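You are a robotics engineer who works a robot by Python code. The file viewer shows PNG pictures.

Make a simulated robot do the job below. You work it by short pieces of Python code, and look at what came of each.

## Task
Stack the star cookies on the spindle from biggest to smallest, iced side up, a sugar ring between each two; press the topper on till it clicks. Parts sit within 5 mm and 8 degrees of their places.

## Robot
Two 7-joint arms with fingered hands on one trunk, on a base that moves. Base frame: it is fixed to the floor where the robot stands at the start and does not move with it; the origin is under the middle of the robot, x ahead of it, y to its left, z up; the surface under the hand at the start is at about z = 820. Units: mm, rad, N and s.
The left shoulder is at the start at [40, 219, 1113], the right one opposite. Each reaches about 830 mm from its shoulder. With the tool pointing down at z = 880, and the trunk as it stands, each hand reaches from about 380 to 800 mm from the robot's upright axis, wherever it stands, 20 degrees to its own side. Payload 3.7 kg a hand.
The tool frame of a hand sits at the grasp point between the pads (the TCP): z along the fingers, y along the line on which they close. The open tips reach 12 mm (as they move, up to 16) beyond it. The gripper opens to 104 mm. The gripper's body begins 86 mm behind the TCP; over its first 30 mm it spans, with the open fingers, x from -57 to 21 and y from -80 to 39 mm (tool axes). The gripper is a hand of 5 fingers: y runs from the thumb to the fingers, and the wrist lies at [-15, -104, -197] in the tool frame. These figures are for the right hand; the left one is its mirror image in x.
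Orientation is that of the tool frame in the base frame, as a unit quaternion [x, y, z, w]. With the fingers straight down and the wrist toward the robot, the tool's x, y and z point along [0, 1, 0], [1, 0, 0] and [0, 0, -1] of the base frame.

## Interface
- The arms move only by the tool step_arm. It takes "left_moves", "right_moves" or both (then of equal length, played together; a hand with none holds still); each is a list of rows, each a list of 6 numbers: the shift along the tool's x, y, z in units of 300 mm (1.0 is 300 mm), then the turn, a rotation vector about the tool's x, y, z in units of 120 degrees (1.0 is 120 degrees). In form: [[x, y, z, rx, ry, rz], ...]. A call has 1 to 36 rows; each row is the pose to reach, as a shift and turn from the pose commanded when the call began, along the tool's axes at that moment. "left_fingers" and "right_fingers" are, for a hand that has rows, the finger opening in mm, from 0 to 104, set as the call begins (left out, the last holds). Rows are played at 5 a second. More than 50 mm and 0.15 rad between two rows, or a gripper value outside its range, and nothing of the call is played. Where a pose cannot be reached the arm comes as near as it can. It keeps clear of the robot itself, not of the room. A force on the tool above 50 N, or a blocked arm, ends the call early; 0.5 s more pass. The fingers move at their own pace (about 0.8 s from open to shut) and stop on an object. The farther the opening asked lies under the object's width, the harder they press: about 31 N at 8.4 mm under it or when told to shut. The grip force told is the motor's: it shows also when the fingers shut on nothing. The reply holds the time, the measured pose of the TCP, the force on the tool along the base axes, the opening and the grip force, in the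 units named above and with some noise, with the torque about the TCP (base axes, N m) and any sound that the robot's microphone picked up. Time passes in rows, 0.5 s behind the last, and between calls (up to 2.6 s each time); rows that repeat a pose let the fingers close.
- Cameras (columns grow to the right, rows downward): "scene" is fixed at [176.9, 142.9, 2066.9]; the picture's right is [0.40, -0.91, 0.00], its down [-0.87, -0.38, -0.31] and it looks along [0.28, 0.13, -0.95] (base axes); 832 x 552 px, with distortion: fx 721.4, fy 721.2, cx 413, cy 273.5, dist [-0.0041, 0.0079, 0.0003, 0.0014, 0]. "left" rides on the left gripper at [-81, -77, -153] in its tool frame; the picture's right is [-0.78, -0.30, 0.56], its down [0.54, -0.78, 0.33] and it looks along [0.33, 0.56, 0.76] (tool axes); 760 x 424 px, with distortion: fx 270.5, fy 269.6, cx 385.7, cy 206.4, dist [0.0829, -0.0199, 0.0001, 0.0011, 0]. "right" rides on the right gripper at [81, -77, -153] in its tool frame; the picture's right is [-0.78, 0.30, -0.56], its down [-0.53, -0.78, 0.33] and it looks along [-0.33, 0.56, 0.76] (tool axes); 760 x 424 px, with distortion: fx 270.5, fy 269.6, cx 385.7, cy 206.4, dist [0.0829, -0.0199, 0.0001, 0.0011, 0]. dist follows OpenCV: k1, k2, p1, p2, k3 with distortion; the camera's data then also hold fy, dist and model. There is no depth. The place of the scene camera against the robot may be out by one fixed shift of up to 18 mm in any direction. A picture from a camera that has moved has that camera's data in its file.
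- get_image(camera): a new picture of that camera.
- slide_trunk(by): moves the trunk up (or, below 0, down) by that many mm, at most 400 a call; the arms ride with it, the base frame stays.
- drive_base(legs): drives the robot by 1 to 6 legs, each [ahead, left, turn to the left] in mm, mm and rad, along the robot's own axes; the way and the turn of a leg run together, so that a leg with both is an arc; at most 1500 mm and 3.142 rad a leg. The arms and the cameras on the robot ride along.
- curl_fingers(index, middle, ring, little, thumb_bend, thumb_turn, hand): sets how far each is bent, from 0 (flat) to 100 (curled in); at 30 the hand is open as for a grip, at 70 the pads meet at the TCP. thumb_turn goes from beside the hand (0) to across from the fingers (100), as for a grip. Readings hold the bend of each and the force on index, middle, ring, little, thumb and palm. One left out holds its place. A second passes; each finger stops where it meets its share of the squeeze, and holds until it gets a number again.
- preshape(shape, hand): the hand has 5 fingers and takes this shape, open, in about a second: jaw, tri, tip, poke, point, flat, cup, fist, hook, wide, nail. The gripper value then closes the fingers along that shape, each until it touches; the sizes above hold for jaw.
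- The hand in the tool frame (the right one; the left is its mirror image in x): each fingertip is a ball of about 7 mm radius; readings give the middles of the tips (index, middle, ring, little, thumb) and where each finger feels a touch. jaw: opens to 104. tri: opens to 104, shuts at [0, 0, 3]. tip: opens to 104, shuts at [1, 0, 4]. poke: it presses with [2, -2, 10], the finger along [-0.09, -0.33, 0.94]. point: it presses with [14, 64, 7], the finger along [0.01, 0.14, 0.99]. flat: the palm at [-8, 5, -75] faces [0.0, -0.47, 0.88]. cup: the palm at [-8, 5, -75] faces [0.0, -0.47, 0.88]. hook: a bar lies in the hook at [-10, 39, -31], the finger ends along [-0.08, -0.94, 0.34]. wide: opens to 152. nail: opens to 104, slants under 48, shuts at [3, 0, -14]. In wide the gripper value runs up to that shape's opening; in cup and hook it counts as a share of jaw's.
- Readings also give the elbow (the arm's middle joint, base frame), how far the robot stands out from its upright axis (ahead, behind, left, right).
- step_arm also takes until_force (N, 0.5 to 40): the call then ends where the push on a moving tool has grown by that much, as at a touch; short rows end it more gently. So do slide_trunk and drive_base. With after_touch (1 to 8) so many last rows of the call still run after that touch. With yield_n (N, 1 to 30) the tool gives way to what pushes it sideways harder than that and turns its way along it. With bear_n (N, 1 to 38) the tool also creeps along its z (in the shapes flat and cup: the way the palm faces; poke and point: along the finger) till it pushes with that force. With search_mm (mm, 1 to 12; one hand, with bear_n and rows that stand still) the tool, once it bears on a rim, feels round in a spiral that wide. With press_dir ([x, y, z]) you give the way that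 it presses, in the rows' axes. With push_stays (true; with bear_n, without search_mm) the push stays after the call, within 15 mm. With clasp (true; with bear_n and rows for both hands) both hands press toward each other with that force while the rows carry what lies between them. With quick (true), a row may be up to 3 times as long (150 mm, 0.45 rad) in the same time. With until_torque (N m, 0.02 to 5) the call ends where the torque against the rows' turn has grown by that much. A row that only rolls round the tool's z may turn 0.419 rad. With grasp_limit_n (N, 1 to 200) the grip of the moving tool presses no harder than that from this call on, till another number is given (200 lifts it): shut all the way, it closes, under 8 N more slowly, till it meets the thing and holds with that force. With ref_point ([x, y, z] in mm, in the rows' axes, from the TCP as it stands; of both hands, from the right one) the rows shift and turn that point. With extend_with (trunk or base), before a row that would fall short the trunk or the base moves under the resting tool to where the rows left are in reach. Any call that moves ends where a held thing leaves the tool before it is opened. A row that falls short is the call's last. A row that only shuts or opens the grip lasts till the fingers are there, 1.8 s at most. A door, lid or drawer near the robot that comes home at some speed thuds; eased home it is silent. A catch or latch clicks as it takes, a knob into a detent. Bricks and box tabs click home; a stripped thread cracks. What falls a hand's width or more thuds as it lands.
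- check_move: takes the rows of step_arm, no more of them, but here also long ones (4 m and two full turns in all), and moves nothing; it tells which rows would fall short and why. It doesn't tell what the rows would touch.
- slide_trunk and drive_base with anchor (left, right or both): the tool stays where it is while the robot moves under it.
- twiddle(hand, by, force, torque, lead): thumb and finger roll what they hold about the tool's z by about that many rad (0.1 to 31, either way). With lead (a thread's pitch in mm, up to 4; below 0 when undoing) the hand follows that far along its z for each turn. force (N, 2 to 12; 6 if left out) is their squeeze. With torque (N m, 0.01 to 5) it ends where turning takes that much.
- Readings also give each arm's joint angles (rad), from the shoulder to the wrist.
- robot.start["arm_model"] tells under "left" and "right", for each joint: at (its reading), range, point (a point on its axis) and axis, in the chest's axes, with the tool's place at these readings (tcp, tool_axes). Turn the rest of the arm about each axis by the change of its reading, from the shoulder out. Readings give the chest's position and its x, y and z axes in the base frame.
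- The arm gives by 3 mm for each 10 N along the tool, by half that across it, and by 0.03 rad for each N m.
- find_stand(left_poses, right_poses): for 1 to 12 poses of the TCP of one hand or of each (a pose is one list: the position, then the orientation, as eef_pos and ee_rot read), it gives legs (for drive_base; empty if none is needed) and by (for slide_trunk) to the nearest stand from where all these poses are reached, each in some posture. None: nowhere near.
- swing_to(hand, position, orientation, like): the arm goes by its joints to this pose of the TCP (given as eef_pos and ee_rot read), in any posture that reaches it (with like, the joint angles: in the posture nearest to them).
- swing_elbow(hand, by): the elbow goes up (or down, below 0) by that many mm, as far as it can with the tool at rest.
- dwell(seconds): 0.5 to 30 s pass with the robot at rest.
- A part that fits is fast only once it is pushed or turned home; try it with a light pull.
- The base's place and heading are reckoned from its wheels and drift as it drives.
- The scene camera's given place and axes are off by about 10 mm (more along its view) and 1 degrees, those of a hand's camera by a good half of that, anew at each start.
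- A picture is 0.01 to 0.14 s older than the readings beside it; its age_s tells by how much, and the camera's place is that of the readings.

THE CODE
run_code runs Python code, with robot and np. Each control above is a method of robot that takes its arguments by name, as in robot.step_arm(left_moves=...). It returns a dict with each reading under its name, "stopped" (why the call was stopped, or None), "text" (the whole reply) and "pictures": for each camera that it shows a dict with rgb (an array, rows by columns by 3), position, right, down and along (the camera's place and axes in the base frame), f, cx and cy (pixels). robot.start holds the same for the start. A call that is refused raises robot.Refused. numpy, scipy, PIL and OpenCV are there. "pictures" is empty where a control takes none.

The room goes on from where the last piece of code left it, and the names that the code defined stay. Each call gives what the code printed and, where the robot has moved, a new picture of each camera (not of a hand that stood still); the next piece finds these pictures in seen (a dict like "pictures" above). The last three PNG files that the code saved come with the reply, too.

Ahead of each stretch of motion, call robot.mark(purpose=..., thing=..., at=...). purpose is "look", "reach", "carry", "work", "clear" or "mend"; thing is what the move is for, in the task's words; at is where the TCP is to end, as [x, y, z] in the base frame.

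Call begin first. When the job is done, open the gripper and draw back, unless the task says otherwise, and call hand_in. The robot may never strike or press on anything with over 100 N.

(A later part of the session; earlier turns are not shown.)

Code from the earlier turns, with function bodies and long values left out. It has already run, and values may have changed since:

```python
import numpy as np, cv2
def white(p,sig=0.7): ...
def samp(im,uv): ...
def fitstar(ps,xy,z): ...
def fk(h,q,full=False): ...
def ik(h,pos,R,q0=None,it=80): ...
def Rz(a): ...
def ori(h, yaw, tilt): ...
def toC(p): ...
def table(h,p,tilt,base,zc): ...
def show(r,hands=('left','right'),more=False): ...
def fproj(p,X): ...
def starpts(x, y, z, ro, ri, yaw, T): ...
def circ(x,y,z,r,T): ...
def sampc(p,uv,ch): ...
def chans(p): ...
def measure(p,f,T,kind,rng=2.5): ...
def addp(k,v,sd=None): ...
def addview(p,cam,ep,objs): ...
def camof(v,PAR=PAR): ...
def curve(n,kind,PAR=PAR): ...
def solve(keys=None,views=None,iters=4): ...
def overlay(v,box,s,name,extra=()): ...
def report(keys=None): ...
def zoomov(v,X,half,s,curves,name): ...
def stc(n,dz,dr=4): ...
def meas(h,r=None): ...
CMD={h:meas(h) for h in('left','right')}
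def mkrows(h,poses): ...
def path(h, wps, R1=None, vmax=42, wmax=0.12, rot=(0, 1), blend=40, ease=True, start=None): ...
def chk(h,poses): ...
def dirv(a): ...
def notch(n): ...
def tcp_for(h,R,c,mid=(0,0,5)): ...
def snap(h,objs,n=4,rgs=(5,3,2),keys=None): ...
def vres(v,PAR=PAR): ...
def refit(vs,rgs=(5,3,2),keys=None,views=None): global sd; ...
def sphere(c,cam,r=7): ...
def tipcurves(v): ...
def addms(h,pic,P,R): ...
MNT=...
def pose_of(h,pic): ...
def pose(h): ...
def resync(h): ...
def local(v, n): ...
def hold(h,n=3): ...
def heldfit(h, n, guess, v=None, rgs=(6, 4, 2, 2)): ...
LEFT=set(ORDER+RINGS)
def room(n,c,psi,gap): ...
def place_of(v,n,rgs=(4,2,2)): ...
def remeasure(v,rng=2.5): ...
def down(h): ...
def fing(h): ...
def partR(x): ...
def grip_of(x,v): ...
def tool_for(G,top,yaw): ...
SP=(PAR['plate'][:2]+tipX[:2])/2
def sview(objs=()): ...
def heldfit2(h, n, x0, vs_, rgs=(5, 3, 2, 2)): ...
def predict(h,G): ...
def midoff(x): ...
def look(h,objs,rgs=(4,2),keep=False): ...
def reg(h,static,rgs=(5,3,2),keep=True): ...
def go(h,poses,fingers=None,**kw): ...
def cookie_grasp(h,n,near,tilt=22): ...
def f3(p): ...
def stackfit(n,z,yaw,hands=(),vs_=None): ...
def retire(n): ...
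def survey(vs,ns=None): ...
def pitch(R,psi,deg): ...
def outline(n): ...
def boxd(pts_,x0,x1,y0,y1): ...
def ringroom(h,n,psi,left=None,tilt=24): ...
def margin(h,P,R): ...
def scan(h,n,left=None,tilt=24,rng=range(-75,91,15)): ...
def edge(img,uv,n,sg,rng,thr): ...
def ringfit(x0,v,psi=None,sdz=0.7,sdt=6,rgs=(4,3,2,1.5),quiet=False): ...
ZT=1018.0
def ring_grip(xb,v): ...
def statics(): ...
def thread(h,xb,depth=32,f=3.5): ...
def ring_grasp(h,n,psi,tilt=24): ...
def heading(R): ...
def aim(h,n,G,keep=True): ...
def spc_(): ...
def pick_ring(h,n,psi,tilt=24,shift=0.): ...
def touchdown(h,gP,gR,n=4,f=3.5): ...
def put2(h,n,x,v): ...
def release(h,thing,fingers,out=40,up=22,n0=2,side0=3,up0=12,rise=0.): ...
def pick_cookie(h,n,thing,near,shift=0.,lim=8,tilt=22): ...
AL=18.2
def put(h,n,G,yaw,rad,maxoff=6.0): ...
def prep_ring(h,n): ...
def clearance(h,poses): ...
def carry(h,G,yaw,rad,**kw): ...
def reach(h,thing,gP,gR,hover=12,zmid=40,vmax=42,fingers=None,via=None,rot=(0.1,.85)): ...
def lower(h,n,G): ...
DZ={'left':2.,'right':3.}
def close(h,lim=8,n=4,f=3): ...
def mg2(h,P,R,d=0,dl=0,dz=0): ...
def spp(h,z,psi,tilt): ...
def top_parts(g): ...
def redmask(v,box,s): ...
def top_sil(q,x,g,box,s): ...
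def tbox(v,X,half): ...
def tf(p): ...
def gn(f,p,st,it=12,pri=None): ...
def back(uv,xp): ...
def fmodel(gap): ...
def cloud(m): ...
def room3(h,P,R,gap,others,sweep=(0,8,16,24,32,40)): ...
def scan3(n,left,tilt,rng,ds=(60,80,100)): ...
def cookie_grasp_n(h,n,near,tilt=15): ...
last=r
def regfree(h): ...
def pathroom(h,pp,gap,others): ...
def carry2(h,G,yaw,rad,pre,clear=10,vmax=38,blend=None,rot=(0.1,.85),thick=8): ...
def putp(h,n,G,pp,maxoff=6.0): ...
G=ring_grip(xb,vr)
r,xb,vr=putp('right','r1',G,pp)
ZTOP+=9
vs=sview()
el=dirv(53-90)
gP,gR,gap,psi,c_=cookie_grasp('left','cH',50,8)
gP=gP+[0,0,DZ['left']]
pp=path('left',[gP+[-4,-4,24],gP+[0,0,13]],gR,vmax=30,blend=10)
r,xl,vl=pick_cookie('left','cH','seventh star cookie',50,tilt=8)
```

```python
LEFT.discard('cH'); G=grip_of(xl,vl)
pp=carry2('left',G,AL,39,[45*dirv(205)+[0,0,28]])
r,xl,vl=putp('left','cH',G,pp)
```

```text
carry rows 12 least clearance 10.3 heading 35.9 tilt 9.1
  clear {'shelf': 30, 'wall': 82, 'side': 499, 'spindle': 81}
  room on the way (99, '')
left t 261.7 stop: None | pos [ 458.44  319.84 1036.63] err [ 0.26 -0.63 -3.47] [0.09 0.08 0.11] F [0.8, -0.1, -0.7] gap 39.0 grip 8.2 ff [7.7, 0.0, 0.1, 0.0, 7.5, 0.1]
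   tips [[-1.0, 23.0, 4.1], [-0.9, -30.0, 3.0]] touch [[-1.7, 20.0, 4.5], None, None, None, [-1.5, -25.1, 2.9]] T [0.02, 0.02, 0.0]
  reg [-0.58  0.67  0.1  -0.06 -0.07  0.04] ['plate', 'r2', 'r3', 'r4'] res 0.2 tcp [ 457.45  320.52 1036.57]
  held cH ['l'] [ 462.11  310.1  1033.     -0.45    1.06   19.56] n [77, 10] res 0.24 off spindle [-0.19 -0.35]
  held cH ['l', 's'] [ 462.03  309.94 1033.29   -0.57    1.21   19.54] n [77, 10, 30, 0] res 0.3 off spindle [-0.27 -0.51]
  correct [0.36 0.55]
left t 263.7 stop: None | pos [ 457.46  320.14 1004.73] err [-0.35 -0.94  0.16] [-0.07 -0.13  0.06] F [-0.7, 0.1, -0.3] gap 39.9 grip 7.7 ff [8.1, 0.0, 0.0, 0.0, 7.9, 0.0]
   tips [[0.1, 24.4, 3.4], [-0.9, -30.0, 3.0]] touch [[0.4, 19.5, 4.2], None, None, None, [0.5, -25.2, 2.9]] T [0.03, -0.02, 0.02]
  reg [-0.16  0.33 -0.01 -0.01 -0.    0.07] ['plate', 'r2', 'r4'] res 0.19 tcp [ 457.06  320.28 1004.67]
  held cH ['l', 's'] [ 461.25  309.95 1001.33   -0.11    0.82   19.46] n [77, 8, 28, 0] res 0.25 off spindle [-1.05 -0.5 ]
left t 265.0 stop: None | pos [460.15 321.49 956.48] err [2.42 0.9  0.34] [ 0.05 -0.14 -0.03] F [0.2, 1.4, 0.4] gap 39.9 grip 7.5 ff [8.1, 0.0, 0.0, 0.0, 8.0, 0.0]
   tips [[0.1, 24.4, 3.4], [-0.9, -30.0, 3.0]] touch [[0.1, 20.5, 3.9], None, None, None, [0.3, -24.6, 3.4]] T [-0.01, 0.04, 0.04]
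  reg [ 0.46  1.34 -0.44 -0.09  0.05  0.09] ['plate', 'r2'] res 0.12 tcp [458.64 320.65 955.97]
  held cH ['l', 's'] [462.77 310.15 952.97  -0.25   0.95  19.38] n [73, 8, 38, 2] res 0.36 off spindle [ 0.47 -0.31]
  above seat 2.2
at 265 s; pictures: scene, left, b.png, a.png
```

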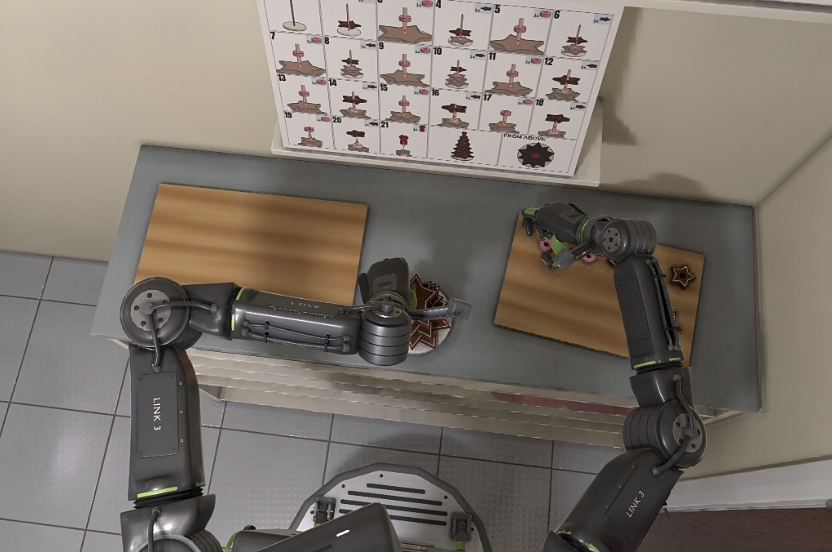

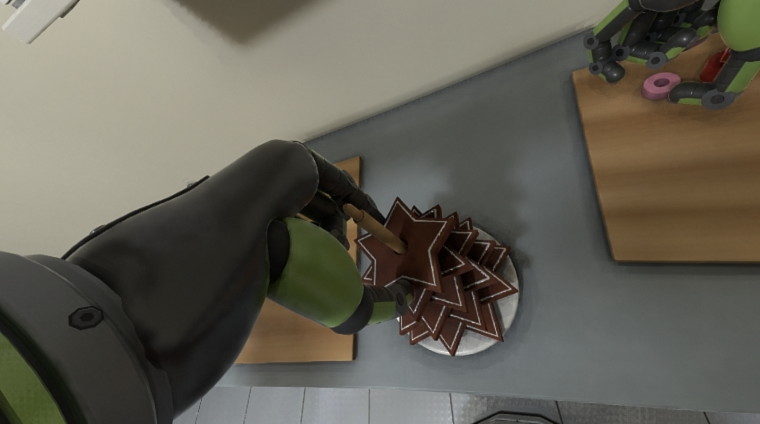

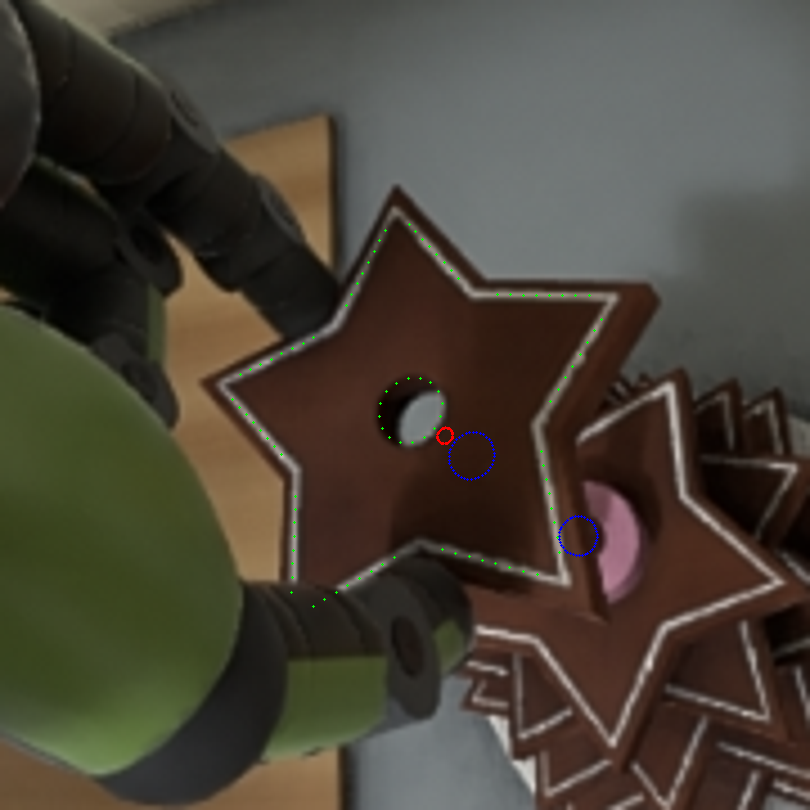

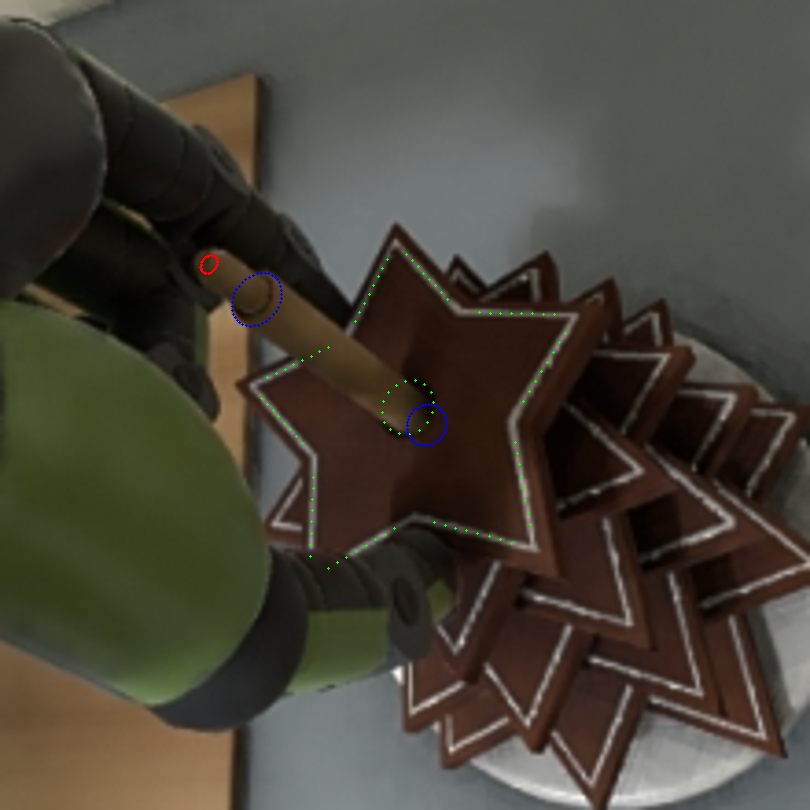

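```python
vr_=reg('right',statics(),keep=False); P,R=CMD['right']; F=fmodel(36); W=P+F[:,:3]@R.T
zoomov(vl,P+R@[-5,0,-25],70,7,[(sphere(w,camof(vl)['position'],r_)[::2],(0,255,0) if k>1 else (0,255,255)) for w,r_,k in [(W[i],F[i,3],F[i,4]) for i in range(len(F)) if i%7==0]]+[(cloud('top')[::3],(255,255,0))],'a.png')
def fakecam(h,P,R):
    q=dict(vl['p']); q['position']=P+R@MNT[h][0]; Rm=R@MNT[h][1]; q['right'],q['down'],q['along']=Rm.T; return q
res=[]
for psi in (20,10,0,-10,-20,-30):
  for tilt in (10,20,30):
    R=ori('left',psi,tilt)
    for x in range(340,481,20):
      for y in range(420,561,20):
        for z in (900,930,960,990):
            P=np.array([x,y,z],float); q=fakecam('left',P,R); uv=fproj(q,np.array([[*SP,zz] for zz in(985,1018,1062)]))
            if uv.min()<14 or uv[:,0].max()>745 or uv[:,1].max()>410: continue
            d=np.r_[SP,1010]-q['position']; res.append((round(np.degrees(np.arcsin(-d[2]/np.linalg.norm(d)))),round(np.linalg.norm(d)),round(np.degrees(np.arctan2(d[1],d[0]))),psi,tilt,x,y,z,uv.round(0).tolist()))
for psi in (20,10,0,-10,-20,-30):
    rr_=sorted([a for a in res if a[3]==psi and a[1]<260],key=lambda a:a[0]+a[1]*.1)[:3]
    for a in rr_: print(a)
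```

```text
reg [ 0.28 -1.73  0.67  0.1   0.01  0.  ] ['r2', 'r3', 'r4'] res 0.3 tcp [667.56 168.42 841.81]
(33, 225, -43, 20, 30, 400, 460, 960, [[615.0, 155.0], [653.0, 112.0], [731.0, 22.0]])
(35, 214, -39, 20, 30, 400, 440, 960, [[580.0, 157.0], [611.0, 115.0], [675.0, 27.0]])
(37, 204, -33, 20, 30, 400, 420, 960, [[547.0, 158.0], [571.0, 118.0], [621.0, 33.0]])
(35, 212, -36, 10, 30, 400, 420, 960, [[521.0, 141.0], [539.0, 100.0], [576.0, 17.0]])
(34, 223, -50, 10, 30, 420, 460, 960, [[595.0, 150.0], [628.0, 107.0], [697.0, 18.0]])
(35, 213, -55, 10, 30, 440, 460, 960, [[613.0, 172.0], [652.0, 131.0], [735.0, 41.0]])
(34, 222, -58, 0, 30, 440, 460, 960, [[581.0, 146.0], [611.0, 104.0], [672.0, 16.0]])
(35, 214, -63, 0, 30, 460, 460, 960, [[603.0, 166.0], [639.0, 124.0], [716.0, 35.0]])
(36, 207, -44, 0, 30, 420, 420, 960, [[509.0, 144.0], [525.0, 104.0], [558.0, 23.0]])
(35, 217, -71, -10, 30, 480, 460, 960, [[597.0, 159.0], [631.0, 117.0], [703.0, 28.0]])
(36, 208, -63, -10, 30, 460, 440, 960, [[547.0, 153.0], [571.0, 112.0], [621.0, 27.0]])
(37, 203, -53, -10, 30, 440, 420, 960, [[503.0, 148.0], [518.0, 108.0], [548.0, 27.0]])
(36, 209, -57, -20, 30, 440, 420, 960, [[480.0, 136.0], [490.0, 96.0], [511.0, 17.0]])
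(36, 210, -72, -20, 30, 480, 440, 960, [[546.0, 150.0], [569.0, 109.0], [617.0, 24.0]])
(38, 201, -63, -20, 30, 460, 420, 960, [[501.0, 150.0], [516.0, 110.0], [546.0, 29.0]])
(36, 207, -67, -30, 30, 460, 420, 960, [[479.0, 138.0], [489.0, 99.0], [510.0, 20.0]])
(38, 202, -73, -30, 30, 480, 420, 960, [[504.0, 149.0], [519.0, 110.0], [550.0, 29.0]])
(35, 249, -30, -30, 10, 380, 420, 990, [[397.0, 112.0], [382.0, 83.0], [354.0, 30.0]])
at 265 s; pictures: a.png
```

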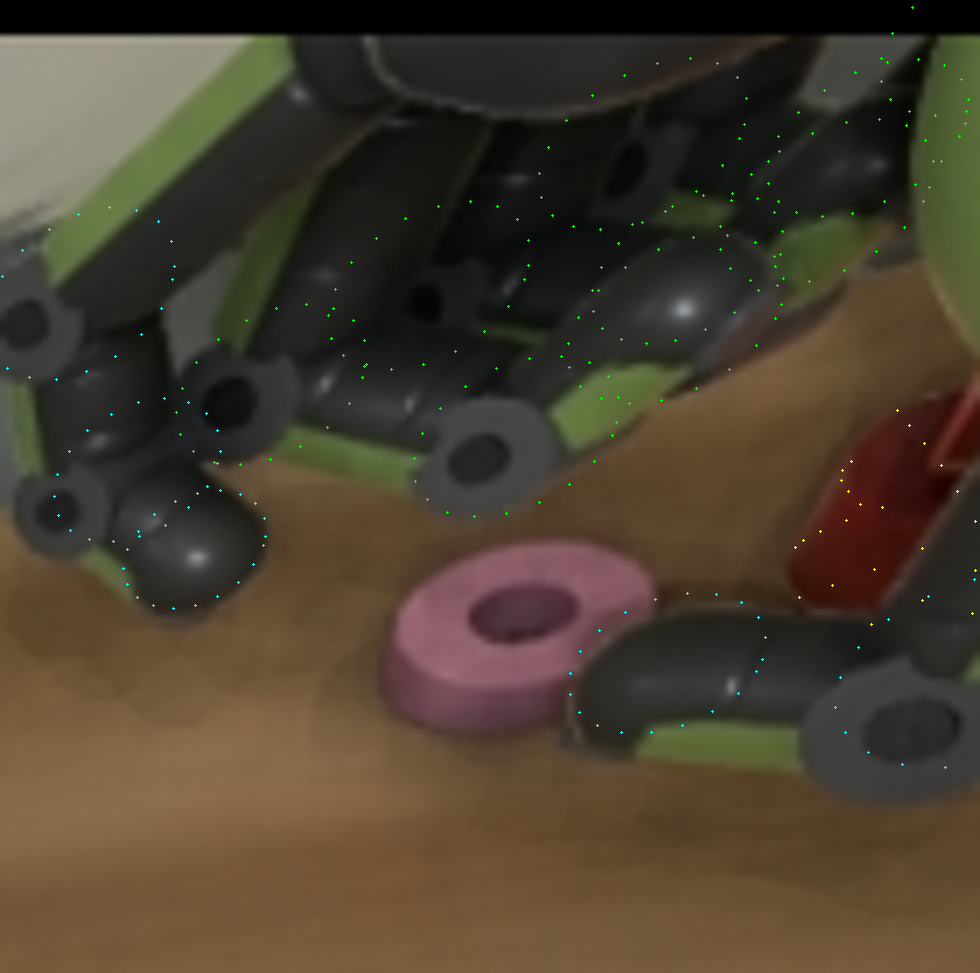

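```python
best=[]
for psi in (20,10):
  for tilt in (20,28):
   for pt in (-15,15):
    R=pitch(ori('left',psi,tilt),psi,pt)
    for x in range(400,521,15):
      for y in range(440,521,15):
        for z in range(920,1000,10):
            P=np.array([x,y,z],float); q=fakecam('left',P,R); uv=fproj(q,np.array([[*SP,zz] for zz in(985,1018,1062)]))
            if uv.min()<20 or uv[:,0].max()>720 or uv[:,1].max()>410: continue
            d=np.r_[SP,1010]-q['position']; best.append((round(np.degrees(np.arcsin(-d[2]/np.linalg.norm(d)))),round(np.linalg.norm(d)),round(np.degrees(np.arctan2(d[1],d[0]))),psi,tilt,pt,x,y,z,uv.round(0).tolist()))
best=sorted(best,key=lambda a:a[0]+a[1]*.1)
for a in best[:6]: print(a,mg2('left',np.array(a[6:9],float),pitch(ori('left',a[3],a[4]),a[3],a[5]))); clearance('left',[(np.array(a[6:9],float),pitch(ori('left',a[3],a[4]),a[3],a[5]))])
```

```text
(29, 199, -39, 10, 28, -15, 445, 440, 960, [[579.0, 171.0], [596.0, 122.0], [631.0, 25.0]]) (np.float64(0.37), np.float64(2.15), [275.0, 655.0, 1081.0])
  clear {'shelf': 104, 'wall': 199, 'side': 713, 'spindle': 163}
(30, 196, -32, 20, 28, -15, 430, 440, 960, [[594.0, 177.0], [614.0, 126.0], [655.0, 25.0]]) (np.float64(0.24), np.float64(2.28), [276.0, 654.0, 1077.0])
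  clear {'shelf': 116, 'wall': 216, 'side': 697, 'spindle': 160}
(31, 189, -42, 10, 28, -15, 460, 440, 960, [[595.0, 186.0], [617.0, 134.0], [660.0, 31.0]]) (np.float64(0.42), np.float64(2.09), [286.0, 648.0, 1080.0])
  clear {'shelf': 94, 'wall': 185, 'side': 708, 'spindle': 153}
(26, 241, -40, 10, 28, -15, 415, 470, 970, [[594.0, 150.0], [611.0, 105.0], [643.0, 21.0]]) (np.float64(0.31), np.float64(2.21), [235.0, 679.0, 1092.0])
  clear {'shelf': 112, 'wall': 218, 'side': 751, 'spindle': 205}
(26, 243, -35, 10, 28, -15, 400, 455, 970, [[560.0, 145.0], [571.0, 102.0], [593.0, 25.0]]) (np.float64(0.23), np.float64(2.28), [232.0, 680.0, 1092.0])
  clear {'shelf': 127, 'wall': 237, 'side': 741, 'spindle': 208}
(27, 233, -37, 10, 28, -15, 415, 455, 970, [[572.0, 155.0], [585.0, 111.0], [611.0, 30.0]]) (np.float64(0.28), np.float64(2.23), [244.0, 674.0, 1090.0])
  clear {'shelf': 115, 'wall': 223, 'side': 737, 'spindle': 197}
at 265 s; pictures: none, as the robot has not moved
```

```python
P0,R0_=CMD['left']; u=dirv(heading(R0_)+90); e=np.array([412,466,964.]); Rl=ori('left',15,30)
pp=[(P0,R0_)]*2+path('left',[P0+u*3+[0,0,17],P0+u*45+[0,0,26],e],Rl,vmax=26,blend=[8,25],rot=(.35,1)); assert clearance('left',pp)>12
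print(len(pp),fproj(fakecam('left',e,Rl),np.array([[*SP,zz] for zz in(985,1018,1062)])))
robot.mark(purpose='clear',thing='seventh star cookie',at=f3(e))
r=go('left',pp,fingers=58); ZTOP+=9
vs=sview(); vl=reg('left',statics(),keep=False); stackfit('cH',ZTOP,19.3,vs_=[vs,vl]); survey(vs)
```

```text
clear {'shelf': 117, 'wall': 215, 'side': 499, 'spindle': 76}
11 [[612.23 158.07]
 [648.54 116.59]
 [722.95  30.58]]
left t 269.0 stop: None | pos [411.28 466.08 965.44] err [-0.72  0.08  1.44] [-0.11 -0.2   0.16] F [-0.9, 0.5, -0.4] gap 58.2 grip 0.1 ff [0.0, 0.0, 0.0, 0.0, 0.0, 0.0]
  reg [ 0.22  0.32  0.16 -0.09 -0.01  0.08] ['cB', 'cD', 'plate', 'r2', 'r3'] res 0.24 tcp [410.83 466.   964.99]
  held cH ['s', 'l'] [462.36 311.09 950.22   0.04   0.15  19.16] n [80, 7, 76, 9] res 0.23 off spindle [0.06 0.64]
  survey cB:-- cC:-- cD:0.0(39) r2:1.4(15) r3:-- r4:0.2(11)
at 269 s; pictures: scene, left
```

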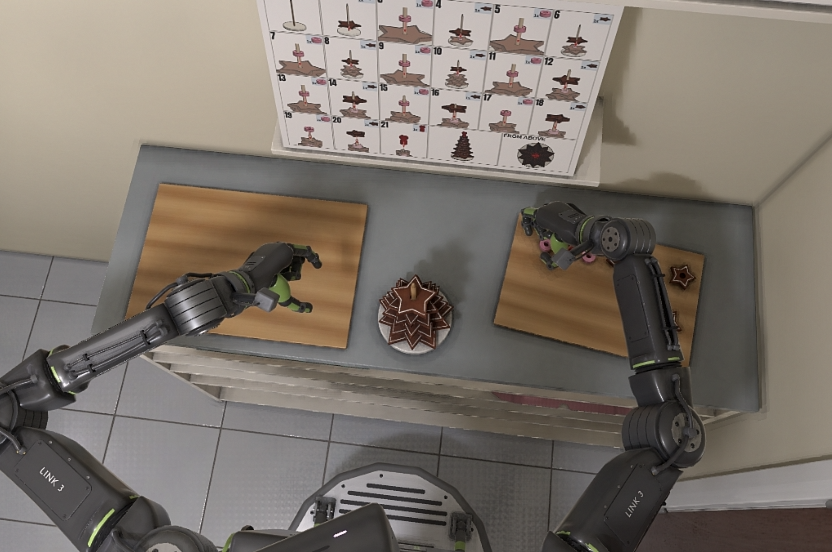

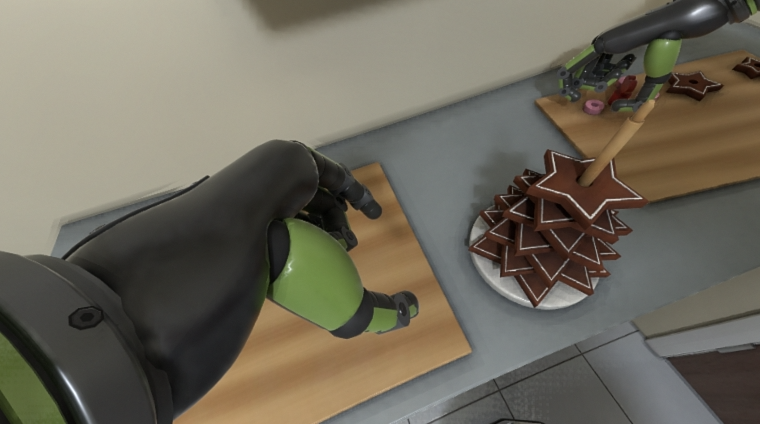

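```python
ZTOP=950.5
reg('right',[m for m in statics() if m!='r2'],keep=False)
gP,gR=ring_grasp('right','r2',53,17); el=dirv(53-90)
pp=path('right',[gP-el*8+[0,0,12],gP-el*1+[0,0,10.5]],gR,vmax=12,blend=5)
ok=clearance('right',pp)>12 and pathroom('right',pp,36,LEFT)>3
if ok:
    robot.mark(purpose='reach',thing='sugar ring',at=f3(gP))
    r=go('right',pp); print(prep_ring('right','r2'))
    vl=reg('left',statics(),keep=False); zoomov(vl,np.r_[690,130,850],50,9,[(cloud('top')[::3],(255,255,0))],'a.png')
```

```text
reg [ 0.64 -1.29  0.64  0.08  0.03 -0.03] ['r3', 'r4'] res 0.25 tcp [666.84 169.3  842.96]
  clear {'shelf': 26, 'wall': 48, 'side': 195, 'spindle': 195}
  room on the way (8.4, 'top/l')
right t 270.1 stop: None | pos [683.06 152.52 829.95] err [ 0.34 -1.36 -2.34] [-0.03  0.02 -0.06] F [-1.2, 0.2, 0.1] gap 37.1 grip 0.1 ff [0.0, 0.0, 0.1, 0.0, 0.0, 0.0]
  reg [ 0.15 -0.6  -0.    0.02  0.01 -0.02] ['r3', 'r4'] res 0.34 tcp [683.33 153.06 830.32]
  ring [684.38 150.5  835.15   0.44   2.45] [11, 8, 12, 14, 26] res 0.24 off spindle [ 222.08 -159.96]
True
  reg [ 0.63  0.19  0.27 -0.07 -0.04  0.11] ['cB', 'cD', 'plate', 'r2'] res 0.2 tcp [411.12 465.58 964.96]
at 270 s; pictures: scene, right, a.png
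```

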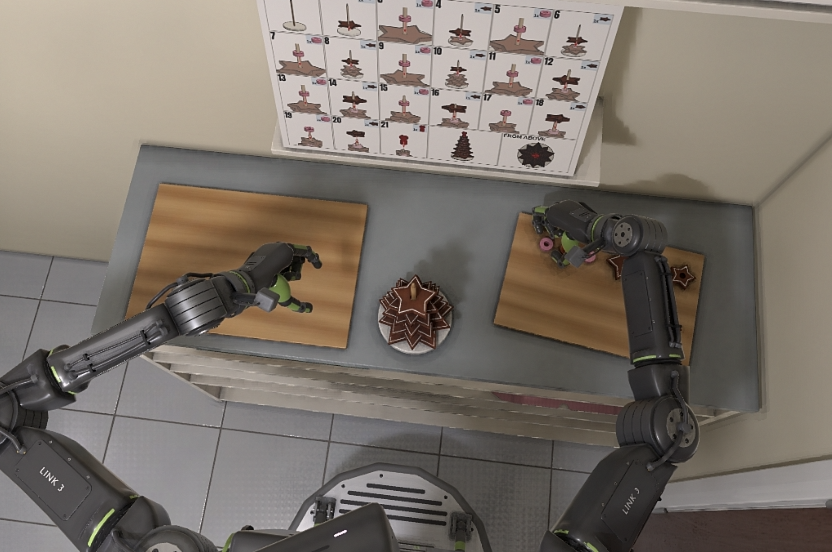

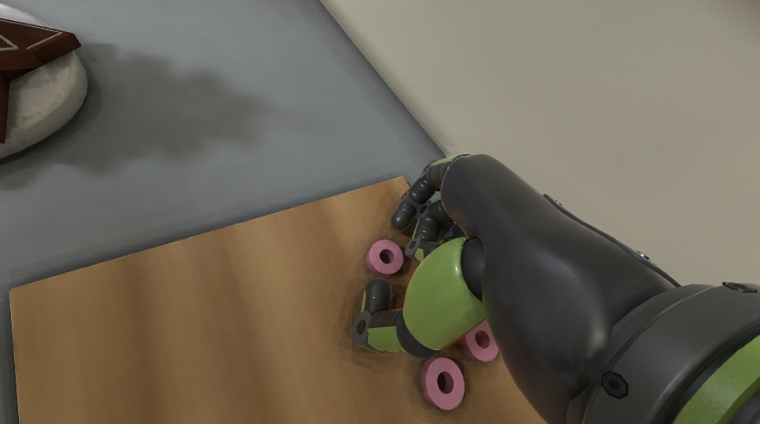

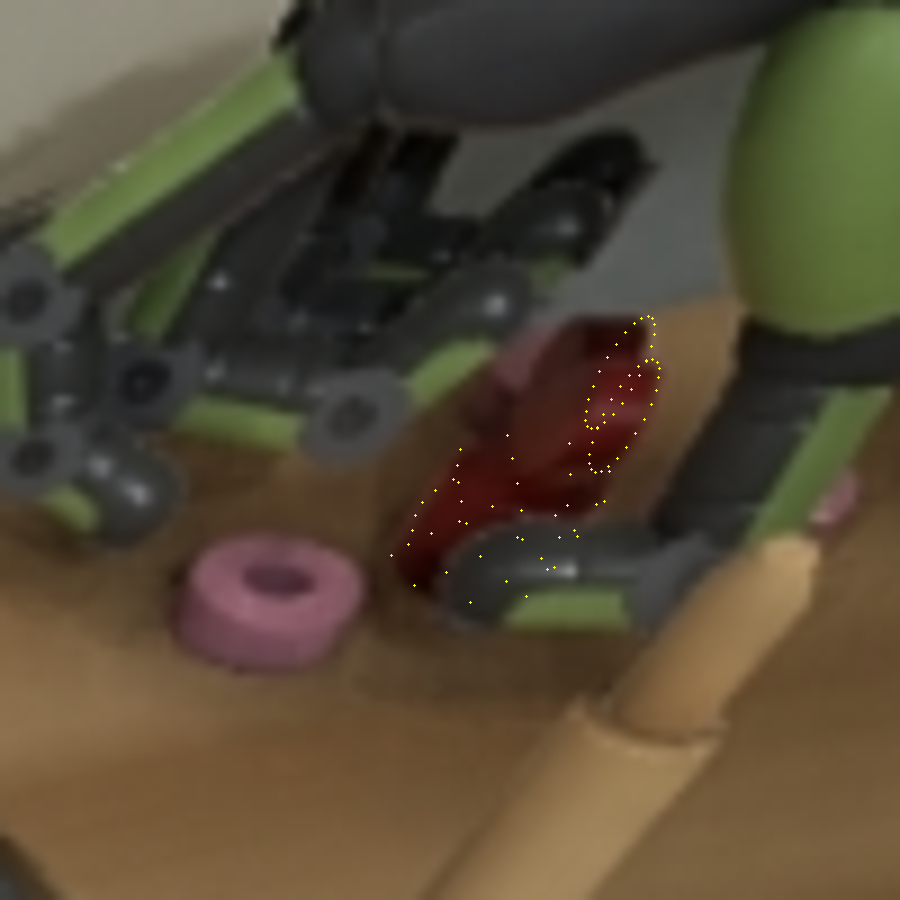

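```python
r,xb,vr=pick_ring('right','r2',53,tilt=17)
vl=reg('left',[m for m in statics() if m!='r2'],keep=False); zoomov(vl,np.r_[690,130,850],50,9,[(cloud('top')[::3],(255,255,0))],'b.png')
```

```text
right t 271.2 stop: None | pos [683.06 153.09 821.59] err [-0.78  0.32 -3.7 ] [-0.07 -0.11 -0.07] F [-0.6, -0.7, 2.6] gap 37.2 grip 0.0 ff [0.5, 0.1, 0.1, 0.0, 2.2, 0.0]
   tips [[2.2, 26.1, -13.2], [1.7, -25.7, -14.1]] touch [[-3.3, 20.9, -7.9], None, None, None, [-2.9, -28.8, -7.9]] T [-0.05, 0.04, 0.03]
  reg [ 0.72  0.1   0.22  0.01  0.02 -0.02] ['r3', 'r4'] res 0.21 tcp [683.88 152.86 821.62]
  height over plan -0.2
  ring [684.16 151.04 835.19  -0.45   2.14] [10, 8, 12, 14, 26] res 0.27 off spindle [ 221.87 -159.41]
  ring from mid [0.66 0.22 1.03]
right t 272.5 stop: None | pos [683.45 152.65 821.36] err [-0.42 -0.21 -0.27] [-0.04  0.04 -0.02] F [-0.5, -1.0, 1.9] gap 18.7 grip 4.8 ff [4.3, 0.0, 0.0, 0.0, 6.9, 0.1]
   tips [[3.3, 14.4, -13.9], [2.8, -19.1, -15.6]] touch [[4.5, 10.9, -11.6], None, None, None, [0.3, -17.9, -11.2]] T [-0.05, 0.01, 0.02]
  reg [ 0.79  0.09  0.35  0.01  0.02 -0.02] ['r3', 'r4'] res 0.26 tcp [684.39 152.47 821.3 ]
  ring [682.77 149.76 835.17   0.26   2.73] [11, 8, 14, 14, 26] res 0.22 off spindle [ 220.47 -160.69]
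right t 273.6 stop: None | pos [684.28 151.65 839.66] err [-0.11 -0.82 -1.64] [-0.05 -0.   -0.05] F [-0.2, 0.0, 0.1] gap 18.4 grip 3.1 ff [3.1, 0.0, 0.1, 0.0, 3.0, 0.0]
   tips [[3.6, 15.0, -13.4], [2.8, -19.1, -15.6]] touch [[4.1, 9.6, -13.0], None, None, None, [0.4, -13.1, -15.0]] T [-0.01, 0.01, -0.04]
  reg [-0.46 -0.38  0.85  0.04 -0.04  0.  ] ['r3', 'r4'] res 0.15 tcp [684.17 152.6  838.99]
  ring [682.47 150.29 852.76  -0.71   1.91] [12, 8, 14, 14, 26] res 0.25 off spindle [ 220.17 -160.16]
  reg [ 0.23  0.41  0.31 -0.07 -0.    0.09] ['cB', 'cD', 'plate'] res 0.22 tcp [411.08 466.09 964.74]
at 274 s; pictures: scene, right, a.png, b.png
```

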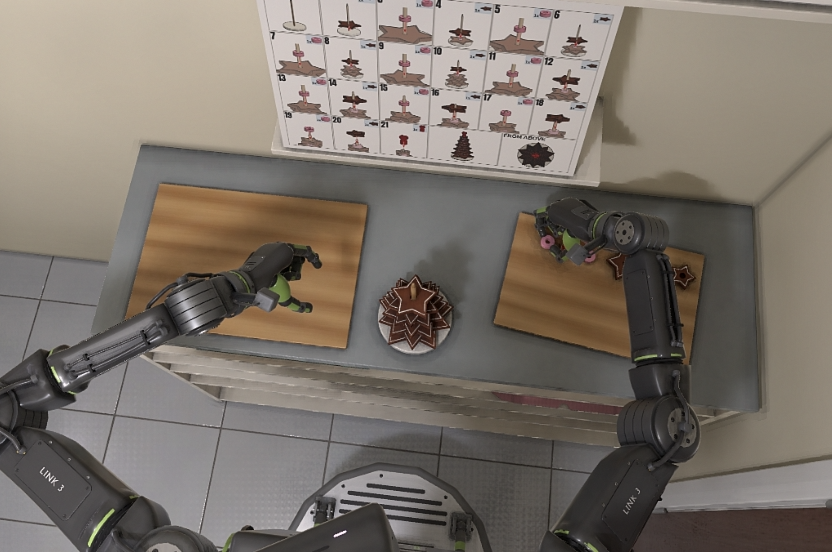

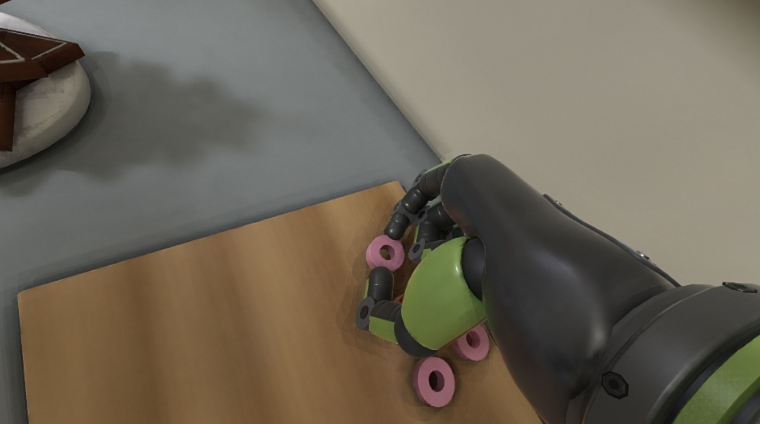

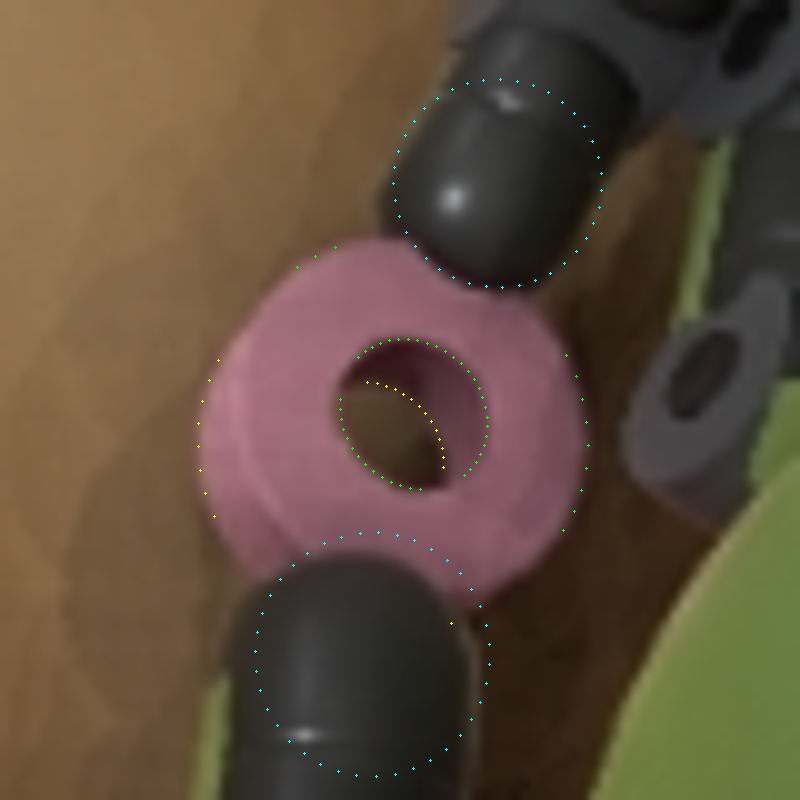

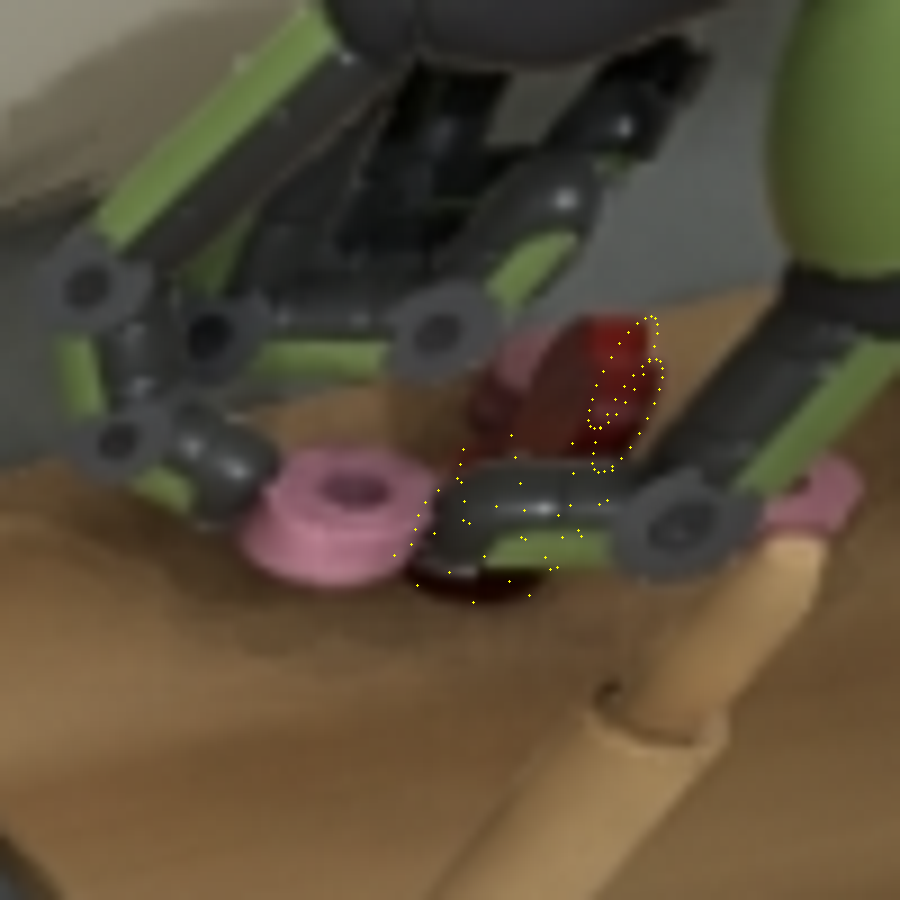

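```python
LEFT.discard('r2'); retire('r2')
G=ring_grip(xb,vr)
for a,dz in((145,2),(150,4),(155,6)):
    try:
        pp=carry2('right',G,25-heading(CMD['right'][1]),14,[30*dirv(a)+[0,0,dz],30*dirv(a)+45*dirv(175)+[0,0,dz+16]],rot=(.2,.85),blend=[15,25,55]); break
    except AssertionError: pp=None; print('no',a)
if pp: r,xb,vr=putp('right','r2',G,pp)
```

```text
carry rows 13 least clearance 10.3 heading 25.0 tilt 16.8
  clear {'shelf': 26, 'wall': 51, 'side': 199, 'spindle': 114}
  room on the way (6.0, 'top/t')
right t 276.7 stop: None | pos [ 463.26  312.36 1022.81] err [-1.63  0.66  0.59] [-0.08  0.16 -0.08] F [0.3, 0.1, 0.3] gap 17.7 grip 3.1 ff [3.5, 0.0, 0.1, 0.0, 3.6, 0.0]
   tips [[3.6, 15.0, -13.4], [2.8, -19.1, -15.6]] touch [[4.1, 10.2, -12.4], None, None, None, [2.0, -12.7, -15.6]] T [0.02, -0.01, 0.03]
  reg [ 0.71 -0.67  0.43  0.07  0.07 -0.01] ['plate'] res 0.14 tcp [ 464.61  312.41 1023.14]
  ring [ 462.13  311.07 1036.59    1.12    0.83] [11, 8, 14, 15, 26] res 0.34 off spindle [-0.17  0.61]
  correct [ 0.23 -0.69]
right t 279.0 stop: None | pos [464.59 309.34 986.43] err [-0.25 -2.38 -0.7 ] [0.01 0.09 0.02] F [1.1, 0.5, -0.1] gap 18.1 grip 3.6 ff [3.8, 0.1, 0.0, 0.0, 3.8, 0.0]
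   tips [[3.6, 15.0, -13.4], [2.8, -19.1, -15.6]] touch [[3.7, 10.2, -13.7], None, None, None, [1.7, -13.0, -14.7]] T [-0.07, -0.01, 0.02]
  reg [-0.53 -0.76  0.02  0.06 -0.04  0.02] ['plate'] res 0.1 tcp [464.69 310.49 986.63]
  ring [ 462.37  309.33 1000.05    0.18    1.59] [10, 8, 3, 14, 14] res 0.6 off spindle [ 0.07 -1.12]
right t 279.9 stop: None | pos [464.46 313.82 946.78] err [-0.25  2.67 -0.31] [0.09 0.05 0.06] F [-1.0, 0.2, -0.4] gap 18.1 grip 3.0 ff [3.7, 0.0, 0.0, 0.0, 3.6, 0.0]
   tips [[3.6, 15.0, -13.4], [2.8, -19.1, -15.6]] touch [[4.8, 9.9, -13.0], None, None, None, [2.3, -13.1, -14.5]] T [0.0, -0.02, 0.0]
  reg [ 0.95  0.51 -0.07 -0.04  0.07 -0.03] ['plate'] res 0.11 tcp [464.85 312.53 946.92]
  ring [462.54 311.12 960.35   0.64   2.4 ] [8, 8, 0, 14, 14] res 0.48 off spindle [0.25 0.67]
  above seat 1.9
at 280 s; pictures: scene, right, b.png, a.png
```

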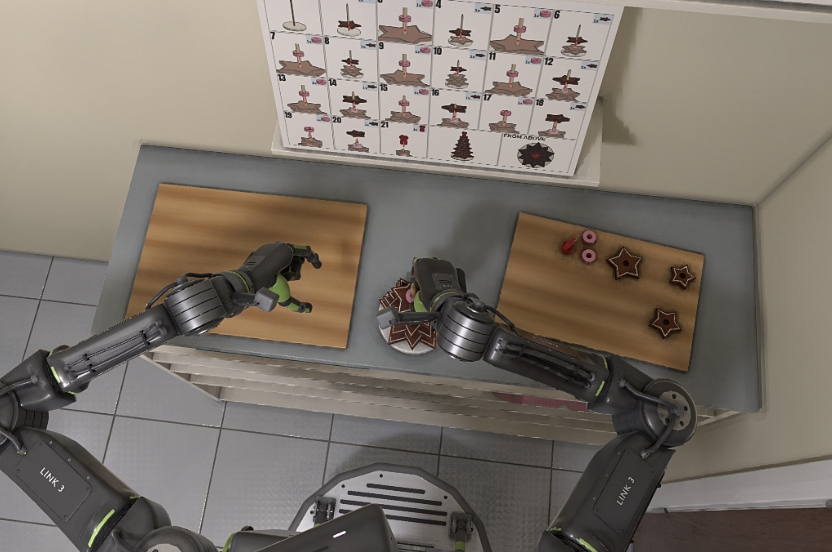

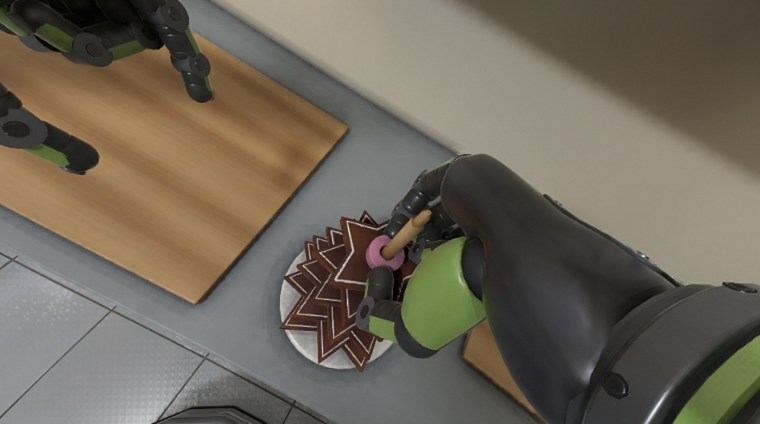

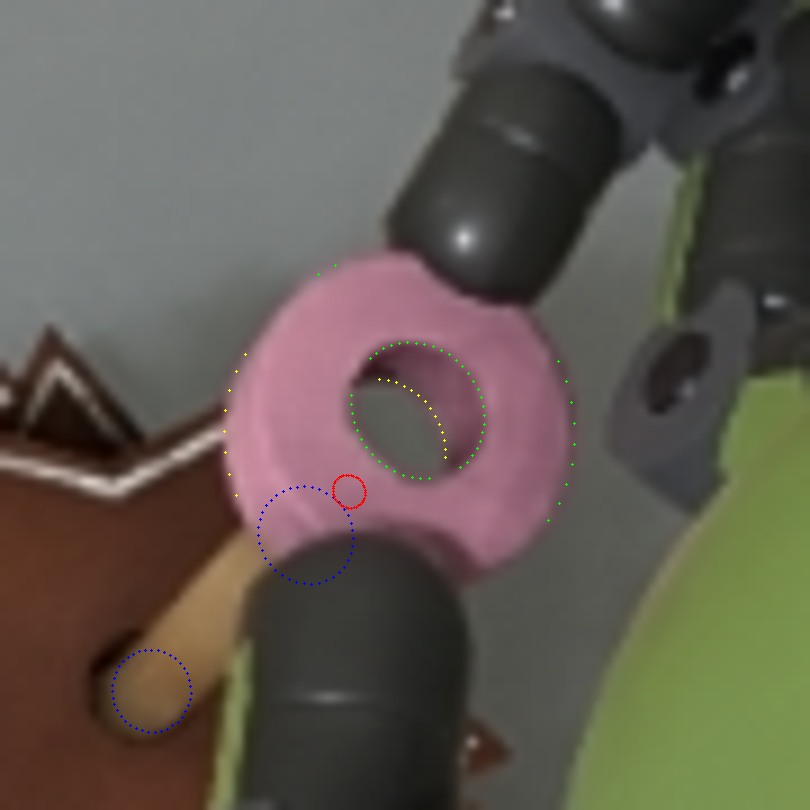

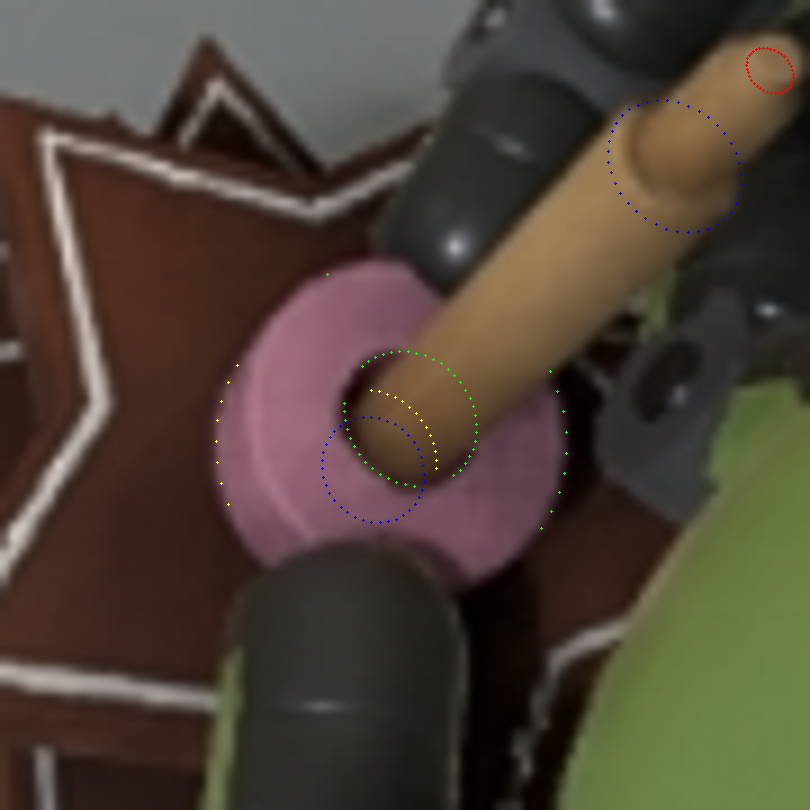

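```python
r=release('right','sugar ring',36,rise=-0.5); ZTOP+=9
vs=sview(); survey(vs)
gP,gR,gap,psi,c_=cookie_grasp_n('right','cB',10,12)
pp=path('right',[gP+[-22,2,52],gP+[0,0,13]],gR,vmax=42,blend=45,rot=(.05,.8))
assert clearance('right',pp)>12 and pathroom('right',pp,47,LEFT)>4
robot.mark(purpose='reach',thing='eighth star cookie',at=f3(gP))
r=go('right',pp,fingers=46.5); fing('right'); print(toC(r['right_elbow']))
vl=reg('left',statics(),keep=False); x=ringfit(np.r_[SP,ZTOP,0,0],vl,None,sdz=2,sdt=3)
```

```text
right t 282.0 stop: None | pos [481.22 273.76 970.16] err [-0.53 -2.52  1.24] [ 0.11 -0.03  0.04] F [0.7, 0.2, -0.9] gap 35.9 grip 0.1 ff [0.1, 0.0, 0.0, 0.1, 0.1, 0.1]
  survey cB:0.1(40) cC:0.1(40) cD:0.0(40) r3:0.1(24) r4:0.2(24)
  clear {'shelf': 74, 'wall': 77, 'side': 121, 'spindle': 104}
  room on the way (9.8, 'cB/i')
right t 285.7 stop: None | pos [708.83   2.29 834.55] err [-0.35  0.66 -0.1 ] [0.06 0.01 0.04] F [-0.1, 0.5, 0.6] gap 46.2 grip 0.0 ff [0.0, 0.0, 0.0, 0.0, 0.0, 0.0]
   tips [[1.0, 30.6, -13.4], [0.4, -31.2, -14.7]] touch None T [-0.01, -0.01, 0.03]
[ 270.15 -306.57 1040.4 ]
  reg [-0.19  0.12  0.35 -0.06 -0.09  0.05] ['cB', 'cD', 'plate', 'r3', 'r4'] res 0.15 tcp [411.04 465.33 963.68]
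  ring [460.32 312.95 961.41   1.27  -0.12] [15, 20, 4, 27] res 0.48 off spindle [-1.98  2.5 ]
at 286 s; pictures: scene, right
```

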